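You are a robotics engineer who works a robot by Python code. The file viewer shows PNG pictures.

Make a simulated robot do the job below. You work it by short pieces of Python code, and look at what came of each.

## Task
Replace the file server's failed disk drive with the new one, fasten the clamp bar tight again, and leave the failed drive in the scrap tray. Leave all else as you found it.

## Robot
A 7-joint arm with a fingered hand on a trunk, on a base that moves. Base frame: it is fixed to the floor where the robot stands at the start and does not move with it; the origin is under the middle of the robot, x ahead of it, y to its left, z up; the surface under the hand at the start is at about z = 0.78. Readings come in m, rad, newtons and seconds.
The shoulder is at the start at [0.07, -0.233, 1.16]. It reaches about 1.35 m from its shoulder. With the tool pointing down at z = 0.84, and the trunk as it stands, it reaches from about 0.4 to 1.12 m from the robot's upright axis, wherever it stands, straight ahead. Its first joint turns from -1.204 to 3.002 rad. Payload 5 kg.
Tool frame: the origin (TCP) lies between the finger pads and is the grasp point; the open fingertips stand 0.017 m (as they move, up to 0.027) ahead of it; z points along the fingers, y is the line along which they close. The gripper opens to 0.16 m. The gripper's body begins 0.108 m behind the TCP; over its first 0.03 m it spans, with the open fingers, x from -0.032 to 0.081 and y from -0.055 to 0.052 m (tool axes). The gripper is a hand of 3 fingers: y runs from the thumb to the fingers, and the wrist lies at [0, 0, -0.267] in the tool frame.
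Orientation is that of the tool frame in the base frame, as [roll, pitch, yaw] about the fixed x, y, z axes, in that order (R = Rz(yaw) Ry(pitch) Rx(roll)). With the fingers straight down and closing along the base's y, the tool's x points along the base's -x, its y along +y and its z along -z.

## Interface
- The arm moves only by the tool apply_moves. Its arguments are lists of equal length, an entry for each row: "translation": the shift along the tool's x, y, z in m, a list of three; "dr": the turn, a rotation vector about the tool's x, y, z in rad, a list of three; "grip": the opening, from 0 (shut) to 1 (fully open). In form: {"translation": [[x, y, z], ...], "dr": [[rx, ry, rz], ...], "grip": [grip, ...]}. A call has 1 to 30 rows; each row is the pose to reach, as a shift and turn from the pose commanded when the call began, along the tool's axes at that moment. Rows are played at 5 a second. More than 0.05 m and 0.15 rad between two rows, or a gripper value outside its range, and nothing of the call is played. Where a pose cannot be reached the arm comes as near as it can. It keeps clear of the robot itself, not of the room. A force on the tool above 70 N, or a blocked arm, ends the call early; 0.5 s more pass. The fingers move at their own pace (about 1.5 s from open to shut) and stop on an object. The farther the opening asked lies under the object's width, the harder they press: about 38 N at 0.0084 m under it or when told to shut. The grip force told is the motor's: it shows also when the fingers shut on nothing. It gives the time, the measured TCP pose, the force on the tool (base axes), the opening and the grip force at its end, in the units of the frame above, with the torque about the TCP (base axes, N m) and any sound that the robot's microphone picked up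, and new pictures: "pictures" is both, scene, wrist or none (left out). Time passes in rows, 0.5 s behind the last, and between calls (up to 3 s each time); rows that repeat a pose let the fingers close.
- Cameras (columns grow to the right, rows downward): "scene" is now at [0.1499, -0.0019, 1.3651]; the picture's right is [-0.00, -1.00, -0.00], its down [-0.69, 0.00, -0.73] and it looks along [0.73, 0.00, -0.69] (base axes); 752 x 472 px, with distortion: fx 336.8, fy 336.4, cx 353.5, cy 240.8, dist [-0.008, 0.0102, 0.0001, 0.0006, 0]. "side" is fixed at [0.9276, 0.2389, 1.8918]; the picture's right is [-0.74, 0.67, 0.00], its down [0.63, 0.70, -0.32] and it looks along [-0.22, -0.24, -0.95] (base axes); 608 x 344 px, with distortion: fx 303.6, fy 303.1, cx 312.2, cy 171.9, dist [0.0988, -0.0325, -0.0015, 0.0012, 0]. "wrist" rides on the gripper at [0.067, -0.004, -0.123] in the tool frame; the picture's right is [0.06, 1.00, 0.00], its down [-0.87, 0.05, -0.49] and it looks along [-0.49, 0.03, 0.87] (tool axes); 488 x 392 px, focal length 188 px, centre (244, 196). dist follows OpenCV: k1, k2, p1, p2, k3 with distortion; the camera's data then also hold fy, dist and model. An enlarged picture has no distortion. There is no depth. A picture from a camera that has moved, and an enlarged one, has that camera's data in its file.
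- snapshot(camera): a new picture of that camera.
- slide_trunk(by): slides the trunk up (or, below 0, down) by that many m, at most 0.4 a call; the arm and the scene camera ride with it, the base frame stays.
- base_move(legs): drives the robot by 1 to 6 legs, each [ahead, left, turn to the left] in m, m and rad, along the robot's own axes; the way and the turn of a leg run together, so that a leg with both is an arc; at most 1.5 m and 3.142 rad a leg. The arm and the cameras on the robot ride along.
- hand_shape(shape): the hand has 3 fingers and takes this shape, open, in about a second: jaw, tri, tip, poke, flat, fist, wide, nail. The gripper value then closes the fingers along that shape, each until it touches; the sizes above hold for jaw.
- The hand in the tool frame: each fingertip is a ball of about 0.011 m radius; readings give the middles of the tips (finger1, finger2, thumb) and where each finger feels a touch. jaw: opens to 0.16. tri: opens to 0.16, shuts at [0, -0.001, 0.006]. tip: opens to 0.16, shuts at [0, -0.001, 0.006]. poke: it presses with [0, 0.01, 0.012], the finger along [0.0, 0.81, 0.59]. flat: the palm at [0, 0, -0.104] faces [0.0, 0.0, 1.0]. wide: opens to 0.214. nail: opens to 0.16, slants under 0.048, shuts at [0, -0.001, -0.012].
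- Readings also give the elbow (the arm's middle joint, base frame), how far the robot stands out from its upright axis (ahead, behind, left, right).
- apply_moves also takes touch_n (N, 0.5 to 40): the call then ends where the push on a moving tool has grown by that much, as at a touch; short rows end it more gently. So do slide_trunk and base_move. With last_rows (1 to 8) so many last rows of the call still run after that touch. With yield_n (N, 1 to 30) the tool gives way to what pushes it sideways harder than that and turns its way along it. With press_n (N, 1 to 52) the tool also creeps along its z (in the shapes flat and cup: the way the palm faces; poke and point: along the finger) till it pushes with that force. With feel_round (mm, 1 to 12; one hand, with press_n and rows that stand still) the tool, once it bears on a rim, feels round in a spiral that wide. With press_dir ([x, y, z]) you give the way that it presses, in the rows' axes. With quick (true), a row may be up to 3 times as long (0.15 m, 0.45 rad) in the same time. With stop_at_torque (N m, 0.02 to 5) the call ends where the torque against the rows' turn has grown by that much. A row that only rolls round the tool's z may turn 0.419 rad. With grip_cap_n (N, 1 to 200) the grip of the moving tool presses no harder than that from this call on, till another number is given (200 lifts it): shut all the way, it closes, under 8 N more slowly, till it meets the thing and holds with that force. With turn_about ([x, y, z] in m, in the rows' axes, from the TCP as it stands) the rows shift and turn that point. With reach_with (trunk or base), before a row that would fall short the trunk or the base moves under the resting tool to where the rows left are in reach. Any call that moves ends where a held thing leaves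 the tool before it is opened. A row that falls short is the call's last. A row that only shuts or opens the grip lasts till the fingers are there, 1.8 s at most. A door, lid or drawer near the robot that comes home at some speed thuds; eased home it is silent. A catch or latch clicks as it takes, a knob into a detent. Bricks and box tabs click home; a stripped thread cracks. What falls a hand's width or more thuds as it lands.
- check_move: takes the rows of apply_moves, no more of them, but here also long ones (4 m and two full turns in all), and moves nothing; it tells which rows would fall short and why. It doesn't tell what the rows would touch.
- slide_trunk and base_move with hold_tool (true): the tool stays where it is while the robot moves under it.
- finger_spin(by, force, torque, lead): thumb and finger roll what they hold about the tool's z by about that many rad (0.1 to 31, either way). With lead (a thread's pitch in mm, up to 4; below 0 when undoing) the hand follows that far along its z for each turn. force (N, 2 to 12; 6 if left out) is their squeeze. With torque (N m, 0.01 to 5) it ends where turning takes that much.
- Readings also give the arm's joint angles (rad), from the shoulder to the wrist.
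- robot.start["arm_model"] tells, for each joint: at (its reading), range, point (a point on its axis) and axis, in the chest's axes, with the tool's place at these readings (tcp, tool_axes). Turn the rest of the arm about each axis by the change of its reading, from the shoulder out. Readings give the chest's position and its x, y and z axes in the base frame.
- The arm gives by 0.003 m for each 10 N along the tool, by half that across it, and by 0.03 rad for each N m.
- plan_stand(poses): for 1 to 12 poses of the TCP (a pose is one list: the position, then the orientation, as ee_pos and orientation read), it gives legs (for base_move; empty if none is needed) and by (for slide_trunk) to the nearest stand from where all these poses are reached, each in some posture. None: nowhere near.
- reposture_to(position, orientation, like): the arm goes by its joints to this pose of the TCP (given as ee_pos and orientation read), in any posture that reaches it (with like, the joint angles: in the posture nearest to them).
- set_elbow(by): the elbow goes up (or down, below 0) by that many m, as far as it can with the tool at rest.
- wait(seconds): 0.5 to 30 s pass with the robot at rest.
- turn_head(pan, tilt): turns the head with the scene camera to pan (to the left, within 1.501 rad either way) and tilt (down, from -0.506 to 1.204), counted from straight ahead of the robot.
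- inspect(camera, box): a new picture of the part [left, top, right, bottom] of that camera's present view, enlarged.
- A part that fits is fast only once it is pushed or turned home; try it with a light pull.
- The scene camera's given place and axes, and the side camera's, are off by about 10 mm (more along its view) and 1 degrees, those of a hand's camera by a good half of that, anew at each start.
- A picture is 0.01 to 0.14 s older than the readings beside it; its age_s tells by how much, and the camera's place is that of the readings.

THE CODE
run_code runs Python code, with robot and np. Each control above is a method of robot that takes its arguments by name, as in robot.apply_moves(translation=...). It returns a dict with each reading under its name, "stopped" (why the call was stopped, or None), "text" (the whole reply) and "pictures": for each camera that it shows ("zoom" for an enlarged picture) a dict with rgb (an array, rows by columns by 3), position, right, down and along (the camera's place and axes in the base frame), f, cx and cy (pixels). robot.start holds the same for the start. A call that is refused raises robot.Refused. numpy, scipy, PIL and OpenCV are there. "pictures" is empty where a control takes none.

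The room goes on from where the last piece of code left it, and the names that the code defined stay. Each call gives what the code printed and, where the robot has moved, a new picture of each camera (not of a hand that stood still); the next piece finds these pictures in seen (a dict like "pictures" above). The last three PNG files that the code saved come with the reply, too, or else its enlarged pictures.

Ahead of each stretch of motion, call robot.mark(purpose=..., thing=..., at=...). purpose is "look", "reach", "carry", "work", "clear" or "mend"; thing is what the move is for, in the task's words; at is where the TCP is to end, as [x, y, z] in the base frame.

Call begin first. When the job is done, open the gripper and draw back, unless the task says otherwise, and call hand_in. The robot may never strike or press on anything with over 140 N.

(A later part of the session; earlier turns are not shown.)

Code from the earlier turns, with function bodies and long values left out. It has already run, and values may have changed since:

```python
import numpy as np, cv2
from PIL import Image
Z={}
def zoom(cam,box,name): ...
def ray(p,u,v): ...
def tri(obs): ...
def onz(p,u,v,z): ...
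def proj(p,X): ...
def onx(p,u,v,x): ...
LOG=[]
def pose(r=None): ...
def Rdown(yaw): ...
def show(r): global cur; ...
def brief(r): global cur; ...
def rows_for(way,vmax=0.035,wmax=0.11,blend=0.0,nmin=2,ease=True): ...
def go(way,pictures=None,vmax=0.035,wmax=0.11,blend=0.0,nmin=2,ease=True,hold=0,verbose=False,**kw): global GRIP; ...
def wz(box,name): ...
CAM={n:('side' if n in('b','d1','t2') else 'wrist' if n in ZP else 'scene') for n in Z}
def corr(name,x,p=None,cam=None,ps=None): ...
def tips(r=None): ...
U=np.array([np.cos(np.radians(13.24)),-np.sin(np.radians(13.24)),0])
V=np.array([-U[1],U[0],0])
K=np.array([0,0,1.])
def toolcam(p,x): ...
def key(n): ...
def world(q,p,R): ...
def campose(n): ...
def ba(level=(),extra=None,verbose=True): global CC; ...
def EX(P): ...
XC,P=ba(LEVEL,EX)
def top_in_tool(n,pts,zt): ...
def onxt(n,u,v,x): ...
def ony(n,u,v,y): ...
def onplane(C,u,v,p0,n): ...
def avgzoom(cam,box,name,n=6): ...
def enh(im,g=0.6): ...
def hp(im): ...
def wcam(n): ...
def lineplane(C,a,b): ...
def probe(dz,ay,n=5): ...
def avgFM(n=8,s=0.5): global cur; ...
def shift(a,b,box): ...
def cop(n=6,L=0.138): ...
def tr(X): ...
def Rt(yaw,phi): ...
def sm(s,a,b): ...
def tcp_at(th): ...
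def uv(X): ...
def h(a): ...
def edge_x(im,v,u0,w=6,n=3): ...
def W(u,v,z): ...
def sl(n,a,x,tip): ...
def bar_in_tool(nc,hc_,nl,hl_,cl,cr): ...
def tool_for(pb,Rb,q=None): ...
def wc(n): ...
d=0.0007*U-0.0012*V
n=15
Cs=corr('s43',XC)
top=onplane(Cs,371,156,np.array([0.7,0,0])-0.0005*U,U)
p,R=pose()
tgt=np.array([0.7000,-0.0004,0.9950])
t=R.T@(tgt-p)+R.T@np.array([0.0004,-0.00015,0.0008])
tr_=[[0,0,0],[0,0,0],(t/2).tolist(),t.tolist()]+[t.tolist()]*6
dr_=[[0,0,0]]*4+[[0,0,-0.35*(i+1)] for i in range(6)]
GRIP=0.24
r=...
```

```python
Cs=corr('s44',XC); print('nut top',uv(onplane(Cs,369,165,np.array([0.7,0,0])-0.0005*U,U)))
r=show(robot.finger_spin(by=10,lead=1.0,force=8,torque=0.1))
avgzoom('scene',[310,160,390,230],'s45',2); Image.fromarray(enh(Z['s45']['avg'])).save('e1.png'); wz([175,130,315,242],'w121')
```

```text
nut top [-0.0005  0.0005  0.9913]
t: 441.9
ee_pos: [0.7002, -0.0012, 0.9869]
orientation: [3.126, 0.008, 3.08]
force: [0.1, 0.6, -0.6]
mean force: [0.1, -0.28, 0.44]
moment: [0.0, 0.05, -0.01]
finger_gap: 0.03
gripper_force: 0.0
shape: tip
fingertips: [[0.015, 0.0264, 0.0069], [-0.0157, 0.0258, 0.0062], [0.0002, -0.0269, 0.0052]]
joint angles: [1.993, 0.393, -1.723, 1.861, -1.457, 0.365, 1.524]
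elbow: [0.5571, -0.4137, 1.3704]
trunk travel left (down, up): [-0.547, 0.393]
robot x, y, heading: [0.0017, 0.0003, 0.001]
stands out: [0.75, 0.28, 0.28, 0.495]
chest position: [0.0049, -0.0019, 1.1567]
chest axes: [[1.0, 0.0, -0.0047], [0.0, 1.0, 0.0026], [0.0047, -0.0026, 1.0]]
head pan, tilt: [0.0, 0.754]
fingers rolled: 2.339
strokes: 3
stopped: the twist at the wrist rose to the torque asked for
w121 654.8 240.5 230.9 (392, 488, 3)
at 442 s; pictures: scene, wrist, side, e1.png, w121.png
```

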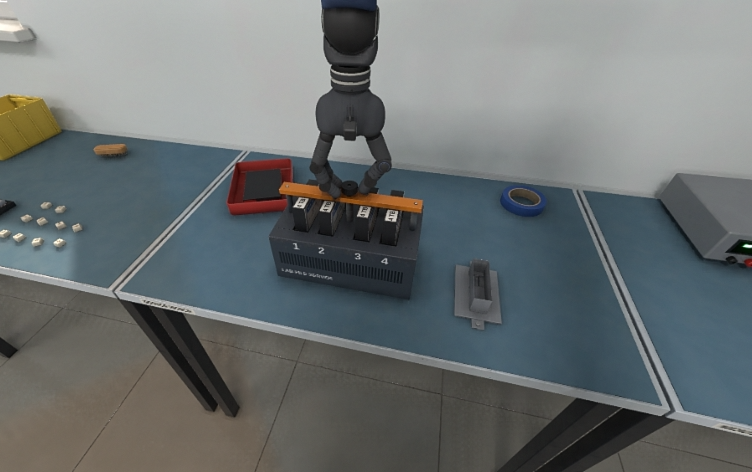

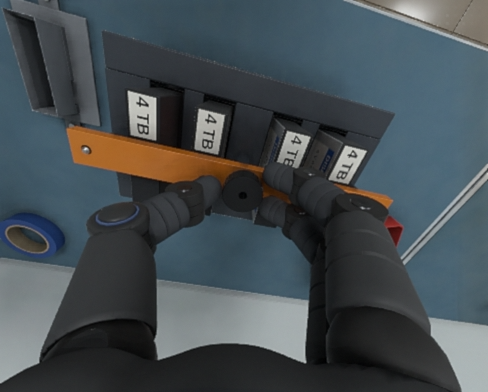

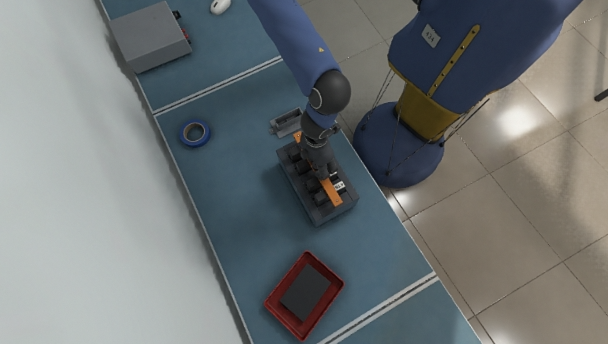

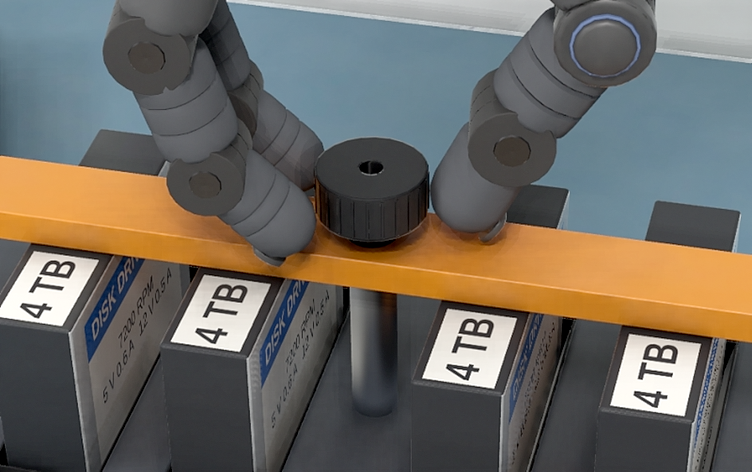

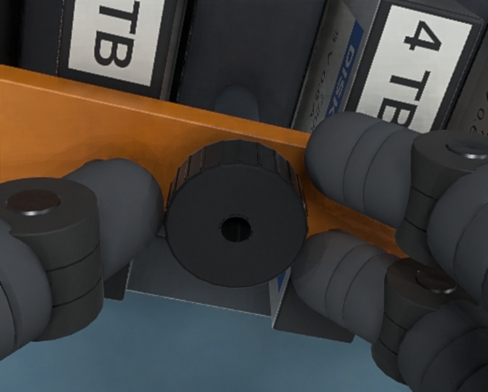

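```python
import inspect as _i
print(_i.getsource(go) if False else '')
r=robot.wait(seconds=0.5)
print(r['text'])
print(pose())
z=robot.inspect(camera='scene',box=[310,160,390,230])
z2=robot.snapshot(camera='wrist')
from PIL import Image
Image.fromarray(z['pictures']['zoom']['rgb']).save('a1.png')
Image.fromarray(z2['pictures']['wrist']['rgb']).resize((976,784)).save('a2.png')
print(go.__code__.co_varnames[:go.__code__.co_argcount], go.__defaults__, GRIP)
```

```text
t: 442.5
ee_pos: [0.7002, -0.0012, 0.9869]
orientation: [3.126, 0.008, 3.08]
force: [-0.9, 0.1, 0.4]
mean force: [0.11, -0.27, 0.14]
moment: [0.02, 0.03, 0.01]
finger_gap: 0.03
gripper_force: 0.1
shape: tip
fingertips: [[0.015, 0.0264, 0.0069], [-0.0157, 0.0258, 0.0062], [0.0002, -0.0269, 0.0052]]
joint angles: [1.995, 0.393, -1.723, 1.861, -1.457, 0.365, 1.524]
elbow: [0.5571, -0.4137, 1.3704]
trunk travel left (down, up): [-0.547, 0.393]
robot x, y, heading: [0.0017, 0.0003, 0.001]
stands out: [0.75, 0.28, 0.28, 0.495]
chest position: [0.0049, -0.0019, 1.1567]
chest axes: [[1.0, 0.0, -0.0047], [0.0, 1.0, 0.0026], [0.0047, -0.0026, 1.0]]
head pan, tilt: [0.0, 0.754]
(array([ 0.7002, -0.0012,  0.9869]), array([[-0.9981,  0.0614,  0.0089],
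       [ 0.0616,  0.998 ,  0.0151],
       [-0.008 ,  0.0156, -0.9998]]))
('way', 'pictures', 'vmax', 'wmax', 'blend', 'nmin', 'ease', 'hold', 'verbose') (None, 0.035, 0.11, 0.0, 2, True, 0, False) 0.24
at 442 s; pictures: scene, wrist, side, a1.png, a2.png
```

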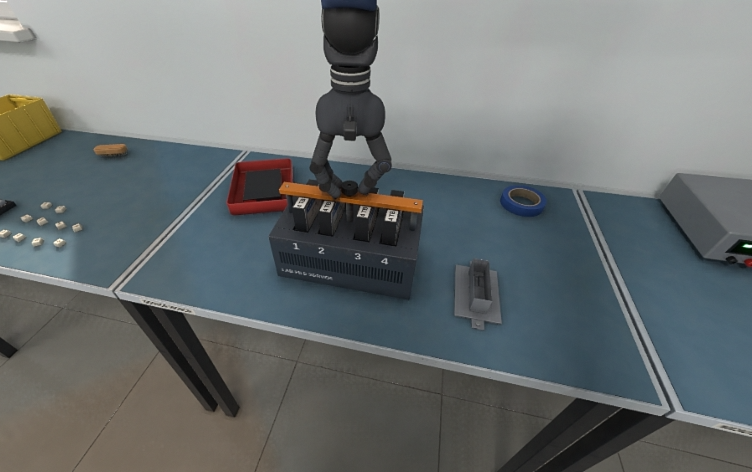

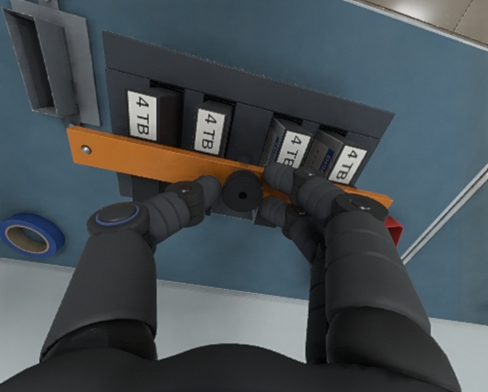

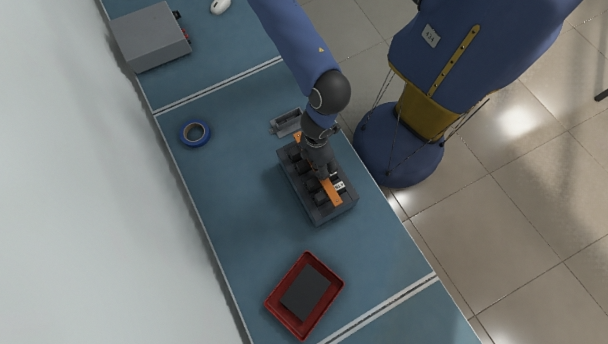

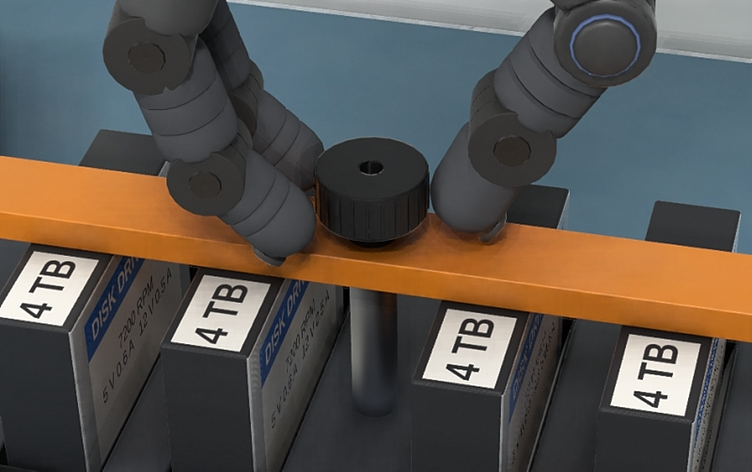

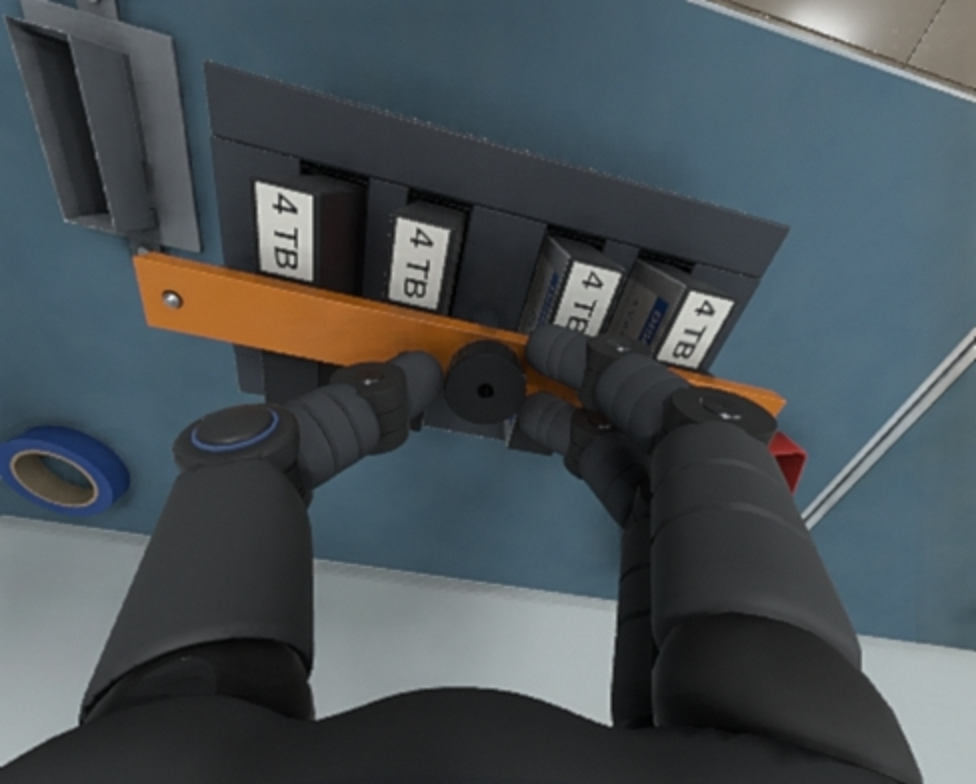

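```python
GRIP=0.19
p,R=pose()
tgt=np.array([0.7002,-0.0008,0.9900])
d=R.T@(tgt-p)
robot.mark(purpose='work',thing='clamp nut: snug it tight',at=tgt.tolist())
r=robot.apply_moves(translation=[d.tolist()]*5,dr=[[0,0,0]]*5,grip=[0.19,0,0,0,0],grip_cap_n=25)
print(r['text'])
z=robot.inspect(camera='scene',box=[310,160,390,230])
Image.fromarray(z['pictures']['zoom']['rgb']).save('a1.png')
```

```text
t: 444.1
ee_pos: [0.6997, -0.0022, 0.9907]
orientation: [3.127, 0.006, 3.082]
force: [-0.4, -2.0, 0.2]
mean force: [-1.17, -0.75, 0.11]
moment: [-0.01, 0.01, 0.07]
finger_gap: 0.0203
gripper_force: 25.2
shape: tip
fingertips: [[0.0147, 0.0189, 0.0057], [-0.0155, 0.0179, 0.0067], [-0.0002, -0.0221, 0.004]]
touch: [[0.0088, 0.0142, 0.0062], [-0.0097, 0.0116, 0.0056], [0.0009, -0.0128, 0.0046]]
joint angles: [2.019, 0.389, -1.754, 1.861, -1.429, 0.382, 1.524]
elbow: [0.5551, -0.4131, 1.3806]
joints allow a turn about the tool's z of: [1.396, -4.712]
trunk travel left (down, up): [-0.547, 0.393]
robot x, y, heading: [0.0017, 0.0003, 0.001]
stands out: [0.751, 0.28, 0.28, 0.495]
chest position: [0.0049, -0.0021, 1.157]
chest axes: [[1.0, -0.0001, -0.0048], [0.0001, 1.0, 0.0027], [0.0048, -0.0027, 1.0]]
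head pan, tilt: [0.0, 0.754]
at 444 s; pictures: scene, wrist, side, a1.png
```

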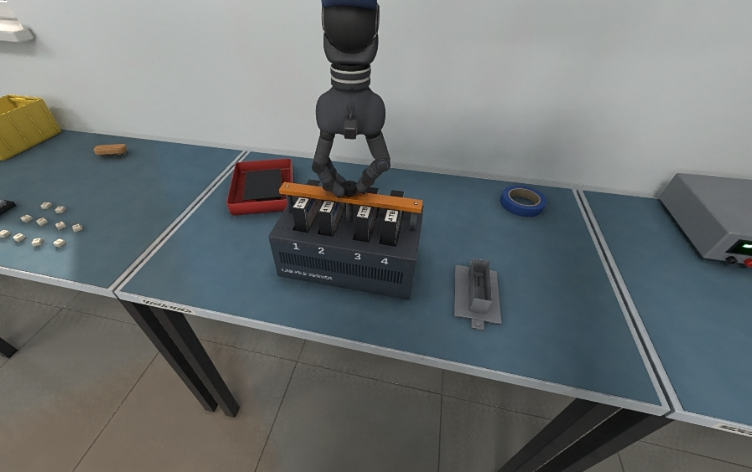

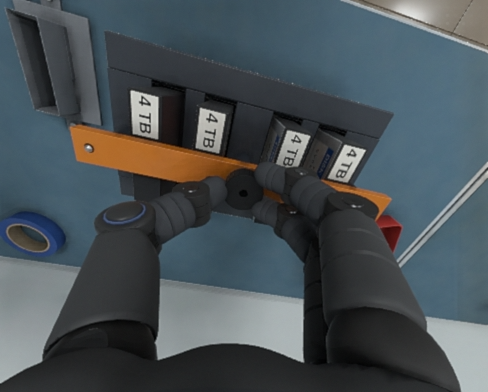

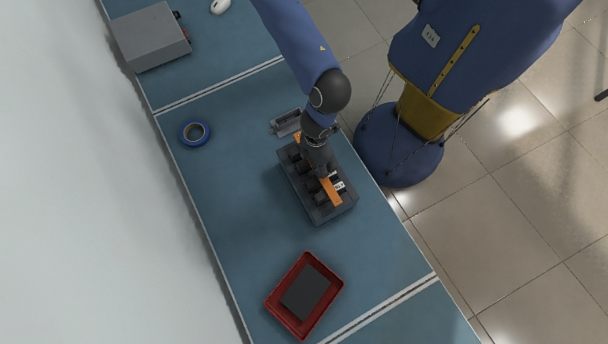

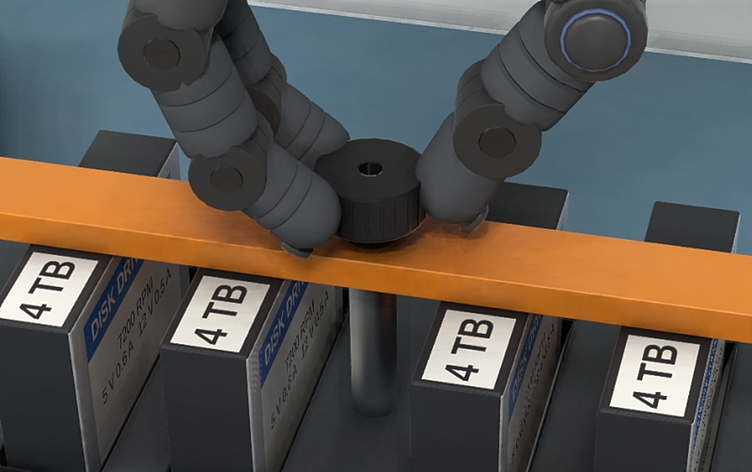

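```python
n=25
r=robot.apply_moves(translation=[[0,0,0]]*n,dr=[[0,0,0.04*(i+1)] for i in range(n)],grip=[0]*n,stop_at_torque=0.2)
print(r['text'])
z=robot.inspect(camera='scene',box=[310,160,390,230])
Image.fromarray(z['pictures']['zoom']['rgb']).save('a1.png')
```

```text
t: 445.4
ee_pos: [0.6994, -0.0022, 0.9906]
orientation: [3.126, 0.002, 2.984]
force: [1.1, -1.3, 0.2]
moment: [0.02, -0.01, 0.19]
finger_gap: 0.0203
gripper_force: 24.5
shape: tip
fingertips: [[0.0147, 0.0189, 0.0057], [-0.0155, 0.0179, 0.0067], [-0.0002, -0.0221, 0.004]]
touch: [[0.0094, 0.0138, 0.0063], [-0.0116, 0.0112, 0.0062], [0.0007, -0.0131, 0.0038]]
joint angles: [2.087, 0.375, -1.848, 1.869, -1.339, 0.424, 1.639]
elbow: [0.5421, -0.4073, 1.4128]
joints allow a turn about the tool's z of: [1.396, -4.887]
trunk travel left (down, up): [-0.548, 0.392]
robot x, y, heading: [0.0017, 0.0003, 0.001]
stands out: [0.751, 0.28, 0.28, 0.491]
chest position: [0.0056, -0.0029, 1.1573]
chest axes: [[1.0, 0.0001, -0.0048], [-0.0001, 1.0, 0.0027], [0.0048, -0.0027, 1.0]]
head pan, tilt: [0.0, 0.754]
stopped in row 4: the torque grew by the amount asked; the commanded pose is now the measured one
at 445 s; pictures: scene, wrist, side, a1.png
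```

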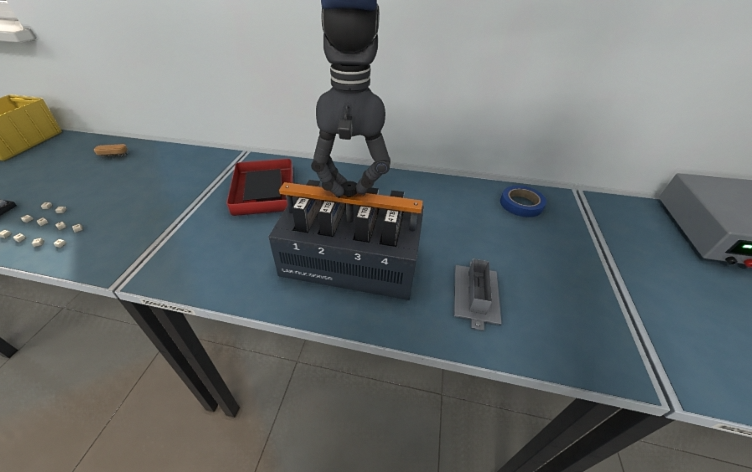

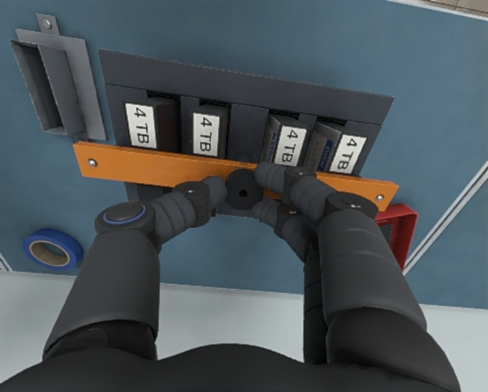

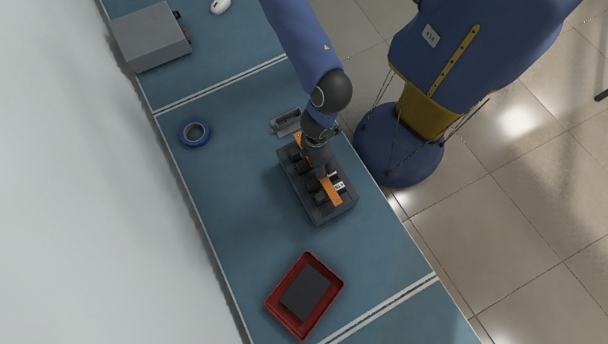

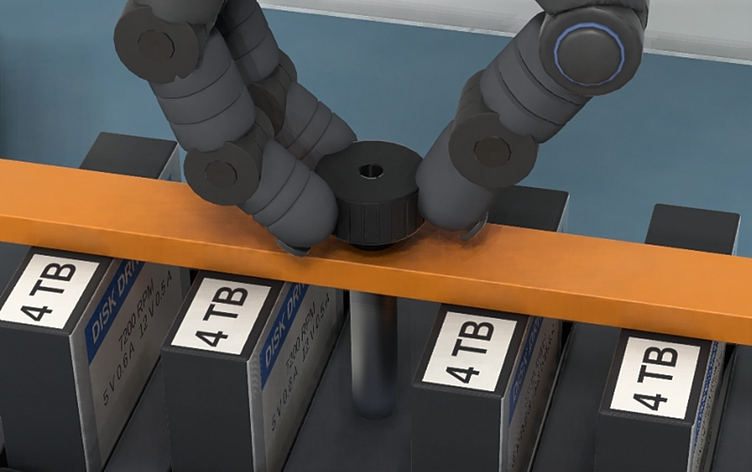

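```python
ms=[]
for i in range(4):
    r=robot.wait(seconds=0.5); ms.append(r['moment'])
print(np.array(ms), np.mean(ms,0), r['orientation'])
def knurl(name,n=6):
    acc=0
    for i in range(n):
        z=robot.inspect(camera='scene',box=[335,175,365,200])
        acc=acc+z['pictures']['zoom']['rgb'].astype(float)
    a=acc/n
    Image.fromarray(np.clip(a*3,0,255).astype('uint8')).save(name)
    return a
k0=knurl('k0.png')
```

```text
[[ 0.   -0.01  0.14]
 [ 0.   -0.01  0.15]
 [ 0.   -0.02  0.18]
 [ 0.03  0.01  0.16]] [ 0.0075 -0.0075  0.1575] [3.126, 0.002, 2.982]
at 447 s; pictures: scene, wrist, side, k0.png
```

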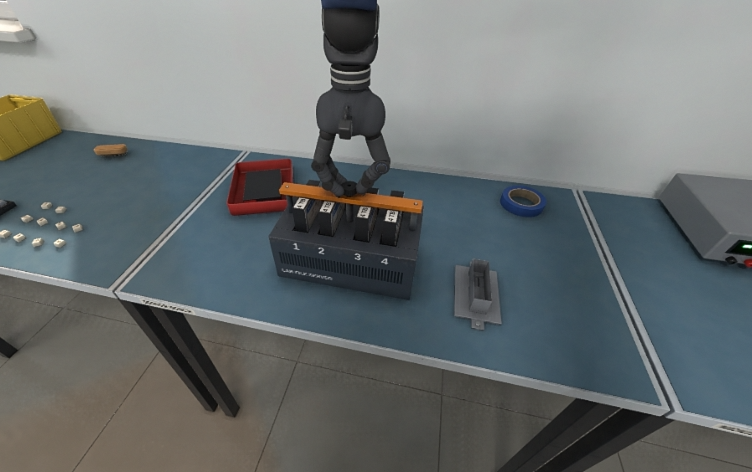

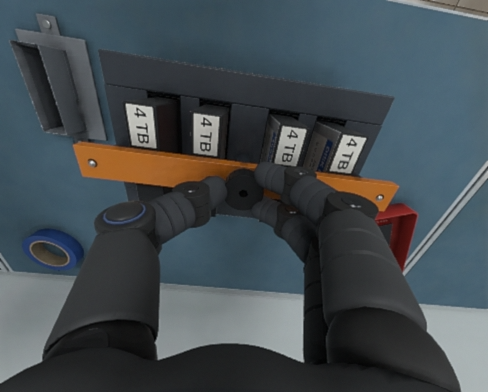

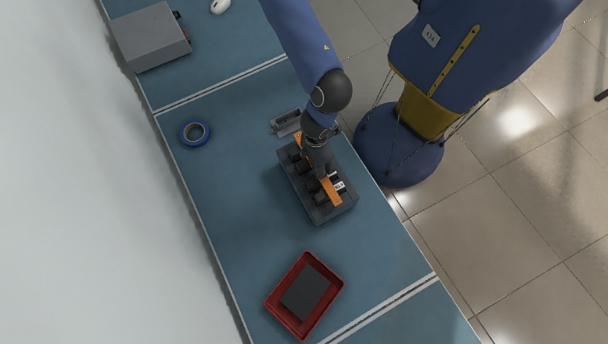

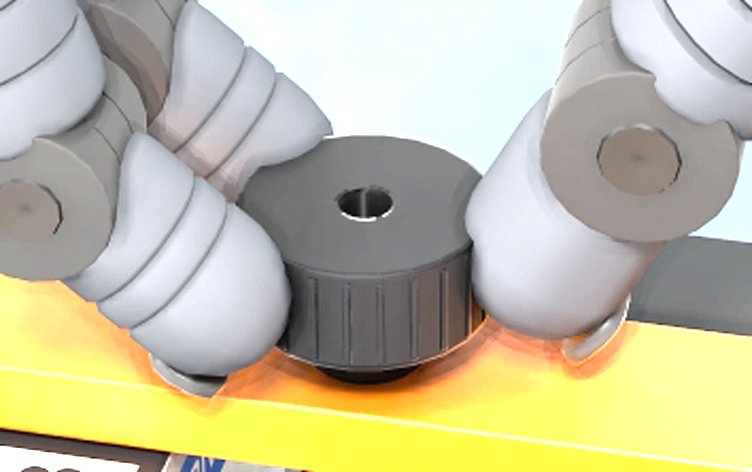

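```python
n=8
r=robot.apply_moves(translation=[[0,0,0]]*n,dr=[[0,0,0.02*(i+1)] for i in range(n)],grip=[0]*n,stop_at_torque=0.15)
print(r['text'])
k1=knurl('k1.png')
Image.fromarray(np.clip(np.vstack([k0[120:400,200:540],k1[120:400,200:540]])*3,0,255).astype('uint8')).resize((680,1120)).save('k2.png')
```

```text
t: 449.0
ee_pos: [0.6992, -0.0023, 0.9905]
orientation: [3.127, 0.001, 2.927]
force: [1.3, -0.6, 0.9]
moment: [0.0, -0.01, 0.27]
finger_gap: 0.0204
gripper_force: 25.6
shape: tip
fingertips: [[0.0147, 0.0189, 0.0057], [-0.0153, 0.0181, 0.0063], [-0.0002, -0.0221, 0.004]]
touch: [[0.009, 0.0152, 0.0066], [-0.0113, 0.0118, 0.0068], [0.0006, -0.0133, 0.0039]]
joint angles: [2.154, 0.358, -1.937, 1.878, -1.246, 0.466, 1.716]
elbow: [0.5275, -0.3958, 1.4407]
joints allow a turn about the tool's z of: [1.222, -4.887]
trunk travel left (down, up): [-0.547, 0.393]
robot x, y, heading: [0.0017, 0.0003, 0.001]
stands out: [0.752, 0.28, 0.28, 0.486]
chest position: [0.0056, -0.0038, 1.1563]
chest axes: [[1.0, 0.0, -0.0046], [0.0, 1.0, 0.0026], [0.0046, -0.0026, 1.0]]
head pan, tilt: [0.0, 0.754]
stopped in row 4: the torque grew by the amount asked; the commanded pose is now the measured one
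at 449 s; pictures: scene, wrist, side, k1.png, k2.png
```

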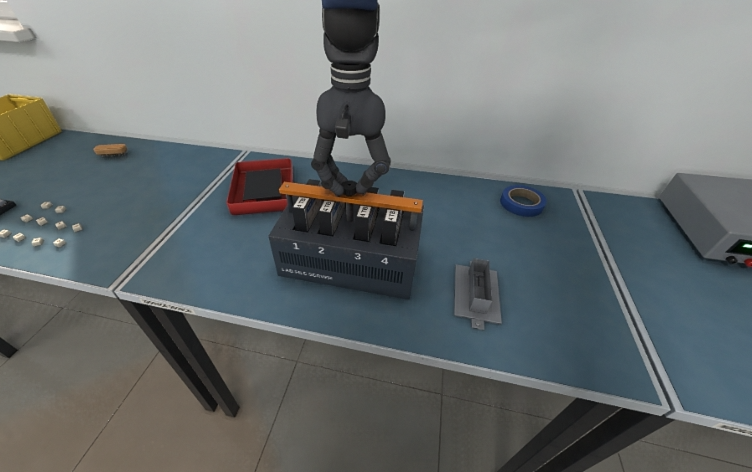

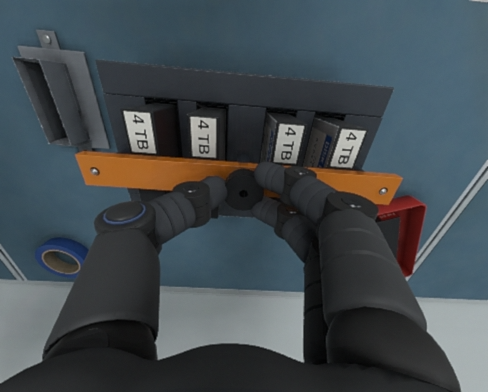

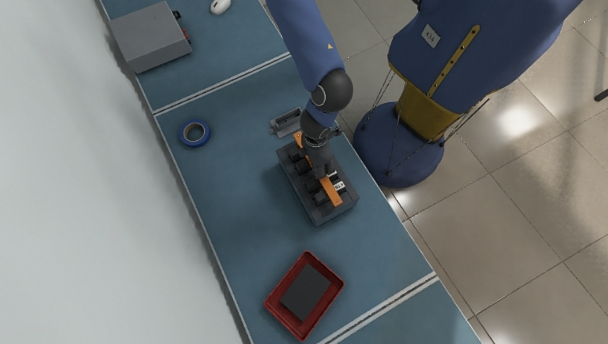

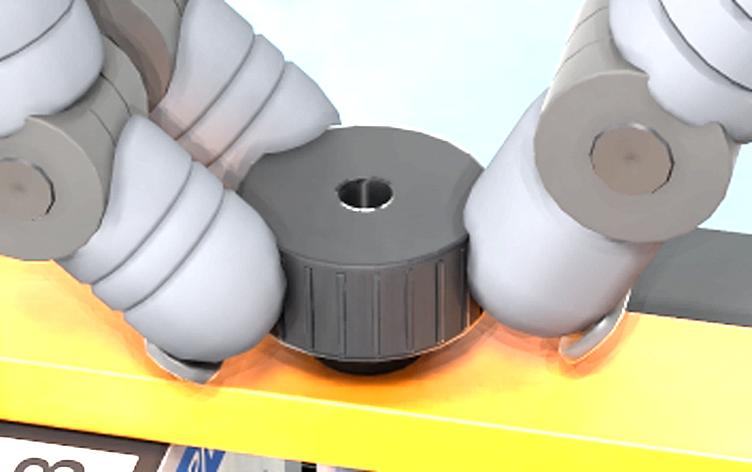

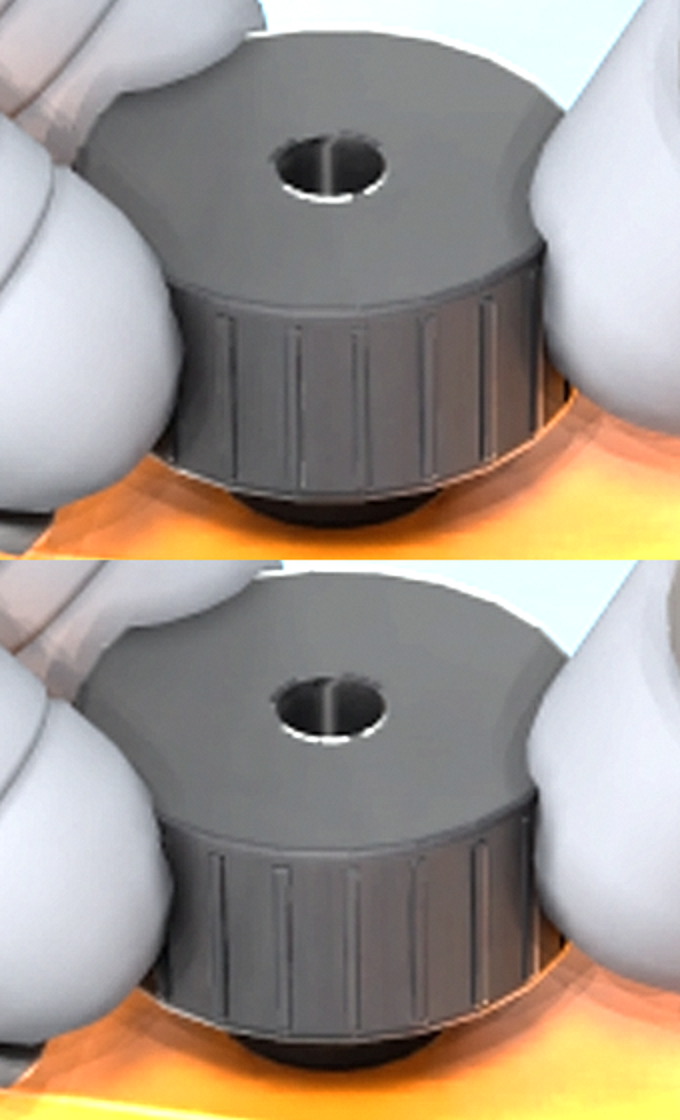

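```python
print([k for k in Z.keys()])
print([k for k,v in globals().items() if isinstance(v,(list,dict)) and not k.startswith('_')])
try:
    print(XC)
except Exception as e: print(e)
o=zoom('scene',[310,160,390,230],'s46')
import cv2
im=Z['s46']['rgb'] if isinstance(Z['s46'],dict) else None
print(None if im is None else im.shape)
```

```text
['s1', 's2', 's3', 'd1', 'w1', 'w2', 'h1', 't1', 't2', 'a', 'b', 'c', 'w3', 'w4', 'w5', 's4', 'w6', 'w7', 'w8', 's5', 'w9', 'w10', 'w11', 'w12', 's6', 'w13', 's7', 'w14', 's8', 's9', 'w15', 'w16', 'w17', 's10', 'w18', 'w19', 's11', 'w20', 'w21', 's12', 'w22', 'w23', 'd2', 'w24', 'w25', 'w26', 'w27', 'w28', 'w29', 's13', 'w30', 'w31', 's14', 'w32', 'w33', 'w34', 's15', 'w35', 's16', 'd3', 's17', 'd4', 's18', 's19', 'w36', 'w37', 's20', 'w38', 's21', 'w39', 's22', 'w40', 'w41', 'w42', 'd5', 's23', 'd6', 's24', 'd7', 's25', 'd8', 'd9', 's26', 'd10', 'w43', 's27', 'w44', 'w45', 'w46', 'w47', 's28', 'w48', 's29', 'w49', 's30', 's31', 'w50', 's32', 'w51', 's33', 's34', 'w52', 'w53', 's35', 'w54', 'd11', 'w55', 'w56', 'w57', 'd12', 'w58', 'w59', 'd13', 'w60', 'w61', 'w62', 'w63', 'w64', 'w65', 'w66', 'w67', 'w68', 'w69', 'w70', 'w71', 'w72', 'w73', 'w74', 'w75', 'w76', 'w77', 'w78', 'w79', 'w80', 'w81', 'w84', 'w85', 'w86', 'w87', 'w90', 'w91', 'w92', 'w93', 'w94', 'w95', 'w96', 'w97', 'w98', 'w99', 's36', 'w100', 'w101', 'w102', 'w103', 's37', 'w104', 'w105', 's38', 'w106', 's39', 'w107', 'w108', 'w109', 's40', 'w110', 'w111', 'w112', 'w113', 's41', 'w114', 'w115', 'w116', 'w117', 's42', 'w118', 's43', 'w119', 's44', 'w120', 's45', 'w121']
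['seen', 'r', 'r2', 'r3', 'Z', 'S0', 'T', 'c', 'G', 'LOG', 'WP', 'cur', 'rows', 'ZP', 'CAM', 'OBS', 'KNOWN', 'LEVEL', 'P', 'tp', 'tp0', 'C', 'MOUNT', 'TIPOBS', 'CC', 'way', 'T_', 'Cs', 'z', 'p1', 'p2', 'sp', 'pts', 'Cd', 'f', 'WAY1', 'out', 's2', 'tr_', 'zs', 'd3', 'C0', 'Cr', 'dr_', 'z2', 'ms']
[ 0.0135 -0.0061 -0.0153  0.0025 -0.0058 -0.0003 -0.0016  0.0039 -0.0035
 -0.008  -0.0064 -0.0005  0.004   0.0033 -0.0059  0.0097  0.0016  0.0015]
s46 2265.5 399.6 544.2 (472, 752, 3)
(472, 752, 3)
at 449 s; pictures: s46.png
```

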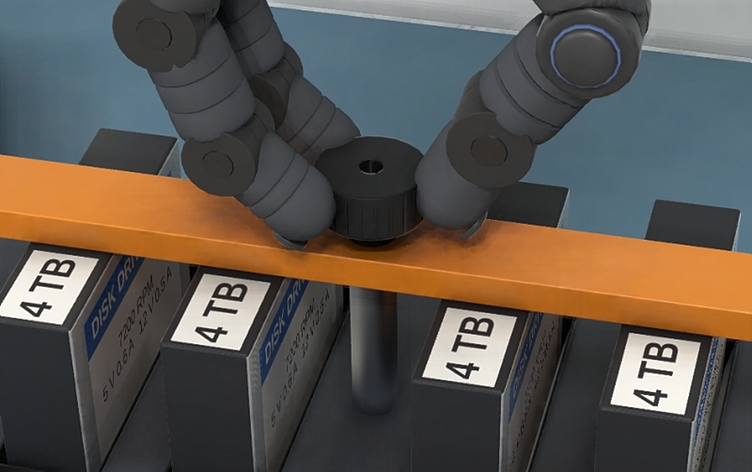

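```python
print(len(LOG))
for e in LOG[:25]:
    print(str(e)[:400])
print(uv(onplane(corr('s46',XC),371,166.5,np.array([0.7,0,0])-0.0005*U,U)))
ims=[Z[k]['rgb'] for k in ['s1','s2','s3','s4','s5','s6']]
Image.fromarray(np.vstack([np.hstack(ims[0:2]),np.hstack(ims[2:4]),np.hstack(ims[4:6])])).save('old.png')
```

```text
]]\njo
{'stopped': None, 'text': "t: 10.0\nee_pos: [0.7009, -0.0027, 0.9905]\norientation: [-3.14, 0.009, -1.631]\nforce: [-0.1, -0.6, 1.6]\nmoment: [0.02, 0.03, -0.04]\nfinger_gap: 0.0224\ngripper_force: 26.4\nshape: tip\nfingertips: [[0.015, 0.0171, 0.0066], [-0.0156, 0.0187, 0.0065], [0.0002, -0.0241, 0.0045]]\ntouch: [[0.0093, 0.012, 0.0056], [-0.0126, 0.0121, 0.0057], [-0.0012, -0.0151, 0.0048]]\njo
{'stopped': None, 'text': 't: 77.6\nee_pos: [0.6995, -0.0002, 0.9915]\norientation: [-3.134, 0.006, -1.586]\nforce: [-0.2, -0.4, -0.5]\nmean force: [-0.24, 0.23, 0.68]\nmoment: [0.0, 0.0, 0.02]\nfinger_gap: 0.0341\ngripper_force: 0.0\nshape: tip\nfingertips: [[0.0147, 0.0276, 0.0064], [-0.0147, 0.0274, 0.0056], [0.0002, -0.0276, 0.0049]]\njoint angles: [2.025, 0.382, -1.759, 1.857, -1.431, 0.387, 
{'stopped': 'it has come off its thread and is still held', 'text': 't: 135.8\nee_pos: [0.7007, 0.0003, 0.9999]\norientation: [3.141, -0.016, 1.034]\nforce: [-0.4, -1.1, -0.5]\nmoment: [0.0, 0.01, -0.02]\nfinger_gap: 0.02\ngripper_force: 4.2\nshape: tip\nfingertips: [[0.0154, 0.0178, 0.0066], [-0.0153, 0.0191, 0.0063], [-0.0002, -0.0246, 0.0051]]\ntouch: [[0.009, 0.011, 0.0073], [-0.0085, 0.0128, 
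{'stopped': None, 'text': "t: 140.3\nee_pos: [0.7232, 0.2748, 0.8192]\norientation: [3.141, -0.007, -0.38]\nforce: [0.6, -0.8, 0.4]\nmoment: [0.02, -0.01, 0.0]\nfinger_gap: 0.0211\ngripper_force: 11.9\nshape: tip\nfingertips: [[0.0158, 0.0173, 0.0059], [-0.0151, 0.0182, 0.0057], [0.0004, -0.024, 0.0045]]\ntouch: [[0.0095, 0.0103, 0.0057], [-0.0096, 0.0131, 0.0058], [-0.0012, -0.0145, 0.0039]]\njoi
{'stopped': "stopped in row 8: the force on the tool changed by as much as was asked; the commanded pose now lies on the row's line, as far along as the tool got", 'text': "t: 142.4\nee_pos: [0.7223, 0.2743, 0.8022]\norientation: [3.141, -0.007, -0.38]\nforce: [0.6, -0.3, 1.4]\nmoment: [0.01, 0.02, 0.0]\nfinger_gap: 0.0212\ngripper_force: 12.0\nshape: tip\nfingertips: [[0.0158, 0.0173, 0.0059], [-
{'stopped': None, 'text': "t: 143.6\nee_pos: [0.7223, 0.2743, 0.8019]\norientation: [3.141, -0.007, -0.38]\nforce: [-0.4, 0.2, 0.0]\nmean force: [-0.09, 0.02, 0.48]\nmoment: [0.05, -0.01, 0.01]\nfinger_gap: 0.0474\ngripper_force: 0.0\nshape: tip\nfingertips: [[0.015, 0.034, 0.0084], [-0.0145, 0.0348, 0.0058], [-0.0004, -0.036, 0.0055]]\njoint angles: [1.88, -0.15, -1.986, 1.44, -1.154, 0.353, -1.1
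{'stopped': None, 'text': "t: 148.1\nee_pos: [0.6996, -0.0003, 0.9943]\norientation: [3.136, 0.002, -1.804]\nforce: [-0.6, -0.5, 0.0]\nmoment: [0.03, 0.03, 0.0]\nfinger_gap: 0.0478\ngripper_force: 0.1\nshape: tip\nfingertips: [[0.0149, 0.0355, 0.0073], [-0.0145, 0.0348, 0.0058], [-0.0004, -0.036, 0.0055]]\njoint angles: [2.21, 0.326, -2.012, 1.871, -1.183, 0.511, 0.171]\nelbow: [0.5118, -0.3809, 1
{'stopped': None, 'text': "t: 149.5\nee_pos: [0.7007, -0.0004, 0.9716]\norientation: [-3.14, 0.003, -1.803]\nforce: [-0.1, 1.0, -0.6]\nmoment: [0.01, 0.03, -0.01]\nfinger_gap: 0.0437\ngripper_force: 0.1\nshape: tip\nfingertips: [[0.0159, 0.0321, 0.0069], [-0.0145, 0.0334, 0.0065], [0.0001, -0.0332, 0.0052]]\njoint angles: [2.182, 0.325, -2.016, 1.881, -1.171, 0.471, 0.185]\nelbow: [0.5241, -0.3811
{'stopped': None, 'text': "t: 151.0\nee_pos: [0.7005, -0.0005, 0.9716]\norientation: [-3.14, 0.003, -1.803]\nforce: [0.0, 0.1, 0.2]\nmean force: [-0.15, 0.37, 0.01]\nmoment: [-0.02, -0.01, 0.04]\nfinger_gap: 0.023\ngripper_force: 24.5\nshape: tip\nfingertips: [[0.0151, 0.0227, 0.0062], [-0.0156, 0.0227, 0.0063], [0.0004, -0.0214, 0.0056]]\ntouch: [[0.015, 0.0151, 0.0058], [-0.0146, 0.0144, 0.0062]
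{'stopped': None, 'text': "t: 152.8\nee_pos: [0.7008, -0.0005, 1.0066]\norientation: [-3.14, 0.003, -1.803]\nforce: [0.3, 0.2, -0.4]\nmoment: [0.01, 0.0, 0.0]\nfinger_gap: 0.0228\ngripper_force: 25.0\nshape: tip\nfingertips: [[0.0151, 0.0227, 0.0062], [-0.0156, 0.0227, 0.0063], [0.0004, -0.0214, 0.0056]]\ntouch: [[0.0153, 0.0151, 0.0051], [-0.0149, 0.0159, 0.0058], [0.0003, -0.0135, 0.0044]]\njoin
{'stopped': None, 'text': "t: 156.5\nee_pos: [0.8798, -0.0868, 0.8077]\norientation: [-3.139, -0.001, -1.802]\nforce: [0.2, 0.0, 0.0]\nmoment: [0.0, 0.01, 0.02]\nfinger_gap: 0.0228\ngripper_force: 24.6\nshape: tip\nfingertips: [[0.0153, 0.0219, 0.0059], [-0.0156, 0.0227, 0.0063], [0.0004, -0.0214, 0.0056]]\ntouch: [[0.0148, 0.0152, 0.0062], [-0.0152, 0.0149, 0.0057], [0.0002, -0.0128, 0.0052]]\njo
{'stopped': "stopped in row 5: the force on the tool changed by as much as was asked; the commanded pose now lies on the row's line, as far along as the tool got", 'text': "t: 158.0\nee_pos: [0.8803, -0.085, 0.7986]\norientation: [-3.139, -0.001, -1.802]\nforce: [-0.2, -0.9, -1.4]\nmoment: [0.01, 0.04, -0.01]\nfinger_gap: 0.0233\ngripper_force: 24.3\nshape: tip\nfingertips: [[0.0153, 0.0219, 0.005
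{'stopped': None, 'text': "t: 159.9\nee_pos: [0.8807, -0.0847, 0.7993]\norientation: [-3.139, -0.001, -1.802]\nforce: [0.1, 0.2, 0.8]\nmean force: [0.08, 0.09, 0.39]\nmoment: [0.01, -0.01, -0.05]\nfinger_gap: 0.0477\ngripper_force: 7.0\nshape: tip\nfingertips: [[0.0147, 0.0386, 0.0063], [-0.0157, 0.0329, 0.0065], [0.0001, -0.0342, 0.0055]]\ntouch: [[0.0139, 0.0373, 0.0185], -, [-0.0031, -0.0388, 0
{'stopped': 'stopped in row 2: the held thing left the tool; the commanded pose is now the measured one', 'text': "t: 160.7\nee_pos: [0.8805, -0.0844, 0.7991]\norientation: [-3.141, -0.001, -1.802]\nforce: [-0.1, 1.1, 1.6]\nmoment: [0.02, 0.04, -0.04]\nfinger_gap: 0.0452\ngripper_force: 0.1\nshape: tip\nfingertips: [[0.0152, 0.0328, 0.0056], [-0.015, 0.032, 0.0059], [-0.0003, -0.0339, 0.0051]]\nto
{'stopped': None, 'text': 't: 161.6\nee_pos: [0.881, -0.0861, 0.7973]\norientation: [3.141, -0.002, -1.801]\nforce: [-0.5, 0.7, 0.4]\nmoment: [0.04, -0.01, -0.01]\nfinger_gap: 0.1595\ngripper_force: 0.0\nshape: jaw\nfingertips: [[0.0147, 0.0888, 0.0079], [-0.0149, 0.0899, 0.0067], [0.0004, -0.0898, 0.0056]]\njoint angles: [1.913, 0.3, -2.178, 1.459, -1.107, 0.37, -0.192]\nelbow: [0.5902, -0.3707, 
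{'stopped': None, 'text': "t: 165.1\nee_pos: [0.6896, -0.0347, 1.0007]\norientation: [-3.137, -0.002, -1.8]\nforce: [-0.5, -0.9, -0.4]\nmoment: [-0.02, -0.02, 0.0]\nfinger_gap: 0.127\ngripper_force: 0.0\nshape: jaw\nfingertips: [[0.0148, 0.074, 0.0064], [-0.0148, 0.0741, 0.0061], [0.0003, -0.0765, 0.005]]\njoint angles: [2.204, 0.394, -1.981, 1.923, -1.234, 0.487, 0.152]\nelbow: [0.5047, -0.4165, 
{'stopped': None, 'text': "t: 166.8\nee_pos: [0.6913, -0.034, 0.9461]\norientation: [-3.137, -0.002, -1.8]\nforce: [-0.2, 1.1, 0.2]\nmoment: [-0.01, -0.02, 0.02]\nfinger_gap: 0.1181\ngripper_force: 0.0\nshape: jaw\nfingertips: [[0.0158, 0.0697, 0.0067], [-0.0149, 0.0692, 0.0062], [0.0002, -0.0703, 0.0055]]\njoint angles: [2.145, 0.389, -2.014, 1.941, -1.19, 0.41, 0.171]\nelbow: [0.5253, -0.4122, 1
{'stopped': None, 'text': "t: 168.5\nee_pos: [0.693, -0.0366, 0.9453]\norientation: [-3.139, 0.0, -1.8]\nforce: [3.0, 0.3, -0.1]\nmean force: [0.93, -0.03, 0.09]\nmoment: [0.04, 0.0, 0.04]\nfinger_gap: 0.0876\ngripper_force: 34.6\nshape: jaw\nfingertips: [[0.0149, 0.052, 0.0064], [-0.0153, 0.0521, 0.0056], [-0.0012, -0.0584, 0.0052]]\ntouch: [[0.0134, 0.0502, 0.0033], [-0.013, 0.0503, 0.0043], [0.
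{'stopped': None, 'text': "t: 170.8\nee_pos: [0.6918, -0.0341, 0.9678]\norientation: [3.138, 0.001, -1.802]\nforce: [-0.2, 0.6, -6.2]\nmoment: [0.0, 0.0, 0.0]\nfinger_gap: 0.0875\ngripper_force: 33.2\nshape: jaw\nfingertips: [[0.0149, 0.052, 0.0064], [-0.0153, 0.0521, 0.0056], [-0.0004, -0.0588, 0.0056]]\ntouch: [[0.0131, 0.0511, 0.0037], [-0.0132, 0.0513, 0.0036], [0.0002, -0.0497, 0.0047]]\njoin
Traceback (most recent call last):
  File "code116", line 4, in <module>
    print(uv(onplane(corr('s46',XC),371,166.5,np.array([0.7,0,0])-0.0005*U,U)))
                     ~~~~^^^^^^^^^^
  File "code10", line 27, in corr
    p=dict(p or Z[name]); cam=cam or CAM[name]; i={'scene':0,'side':6,'wrist':12}[cam]
                                     ~~~^^^^^^
KeyError: 's46'
at 449 s; pictures: none, as the robot has not moved
```

```python
for e in LOG[:8]:
    if e['t']<80: print(e['t'],e['stopped'],e['orientation'],e['moment'],e.get('gripper_force'))
CAM['s46']='scene'
print(uv(onplane(corr('s46',XC),371,166.5,np.array([0.7,0,0])-0.0005*U,U)))
ims=[Z[k]['rgb'] for k in ['s1','s2','s3','s4','s5','s6']]
print([i.shape for i in ims])
ims=[cv2.resize(i,(752,472)) for i in ims]
Image.fromarray(np.vstack([np.hstack(ims[0:2]),np.hstack(ims[2:4]),np.hstack(ims[4:6])])).save('old.png')
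```

```text
0.9 None [3.14, -0.002, -3.141] [-0.03, 0.02, -0.02] 0.0
5.0 None [-3.141, -0.006, -1.796] [0.01, 0.01, -0.02] 0.0
6.7 None [-3.139, 0.002, -1.796] [0.02, 0.01, 0.0] 0.0
8.7 None [-3.139, 0.004, -1.796] [-0.01, 0.05, -0.04] 26.9
9.2 None [3.14, 0.005, -1.755] [0.0, -0.01, -0.07] 27.1
9.6 None [3.139, 0.007, -1.702] [-0.01, 0.04, -0.01] 26.7
10.0 None [-3.14, 0.009, -1.631] [0.02, 0.03, -0.04] 26.4
77.6 None [-3.134, 0.006, -1.586] [0.0, 0.0, 0.02] 0.0
[-0.0005 -0.0001  0.9904]
[(472, 752, 3), (472, 752, 3), (472, 752, 3), (472, 752, 3), (472, 752, 3), (472, 752, 3)]
at 449 s; pictures: old.png
```

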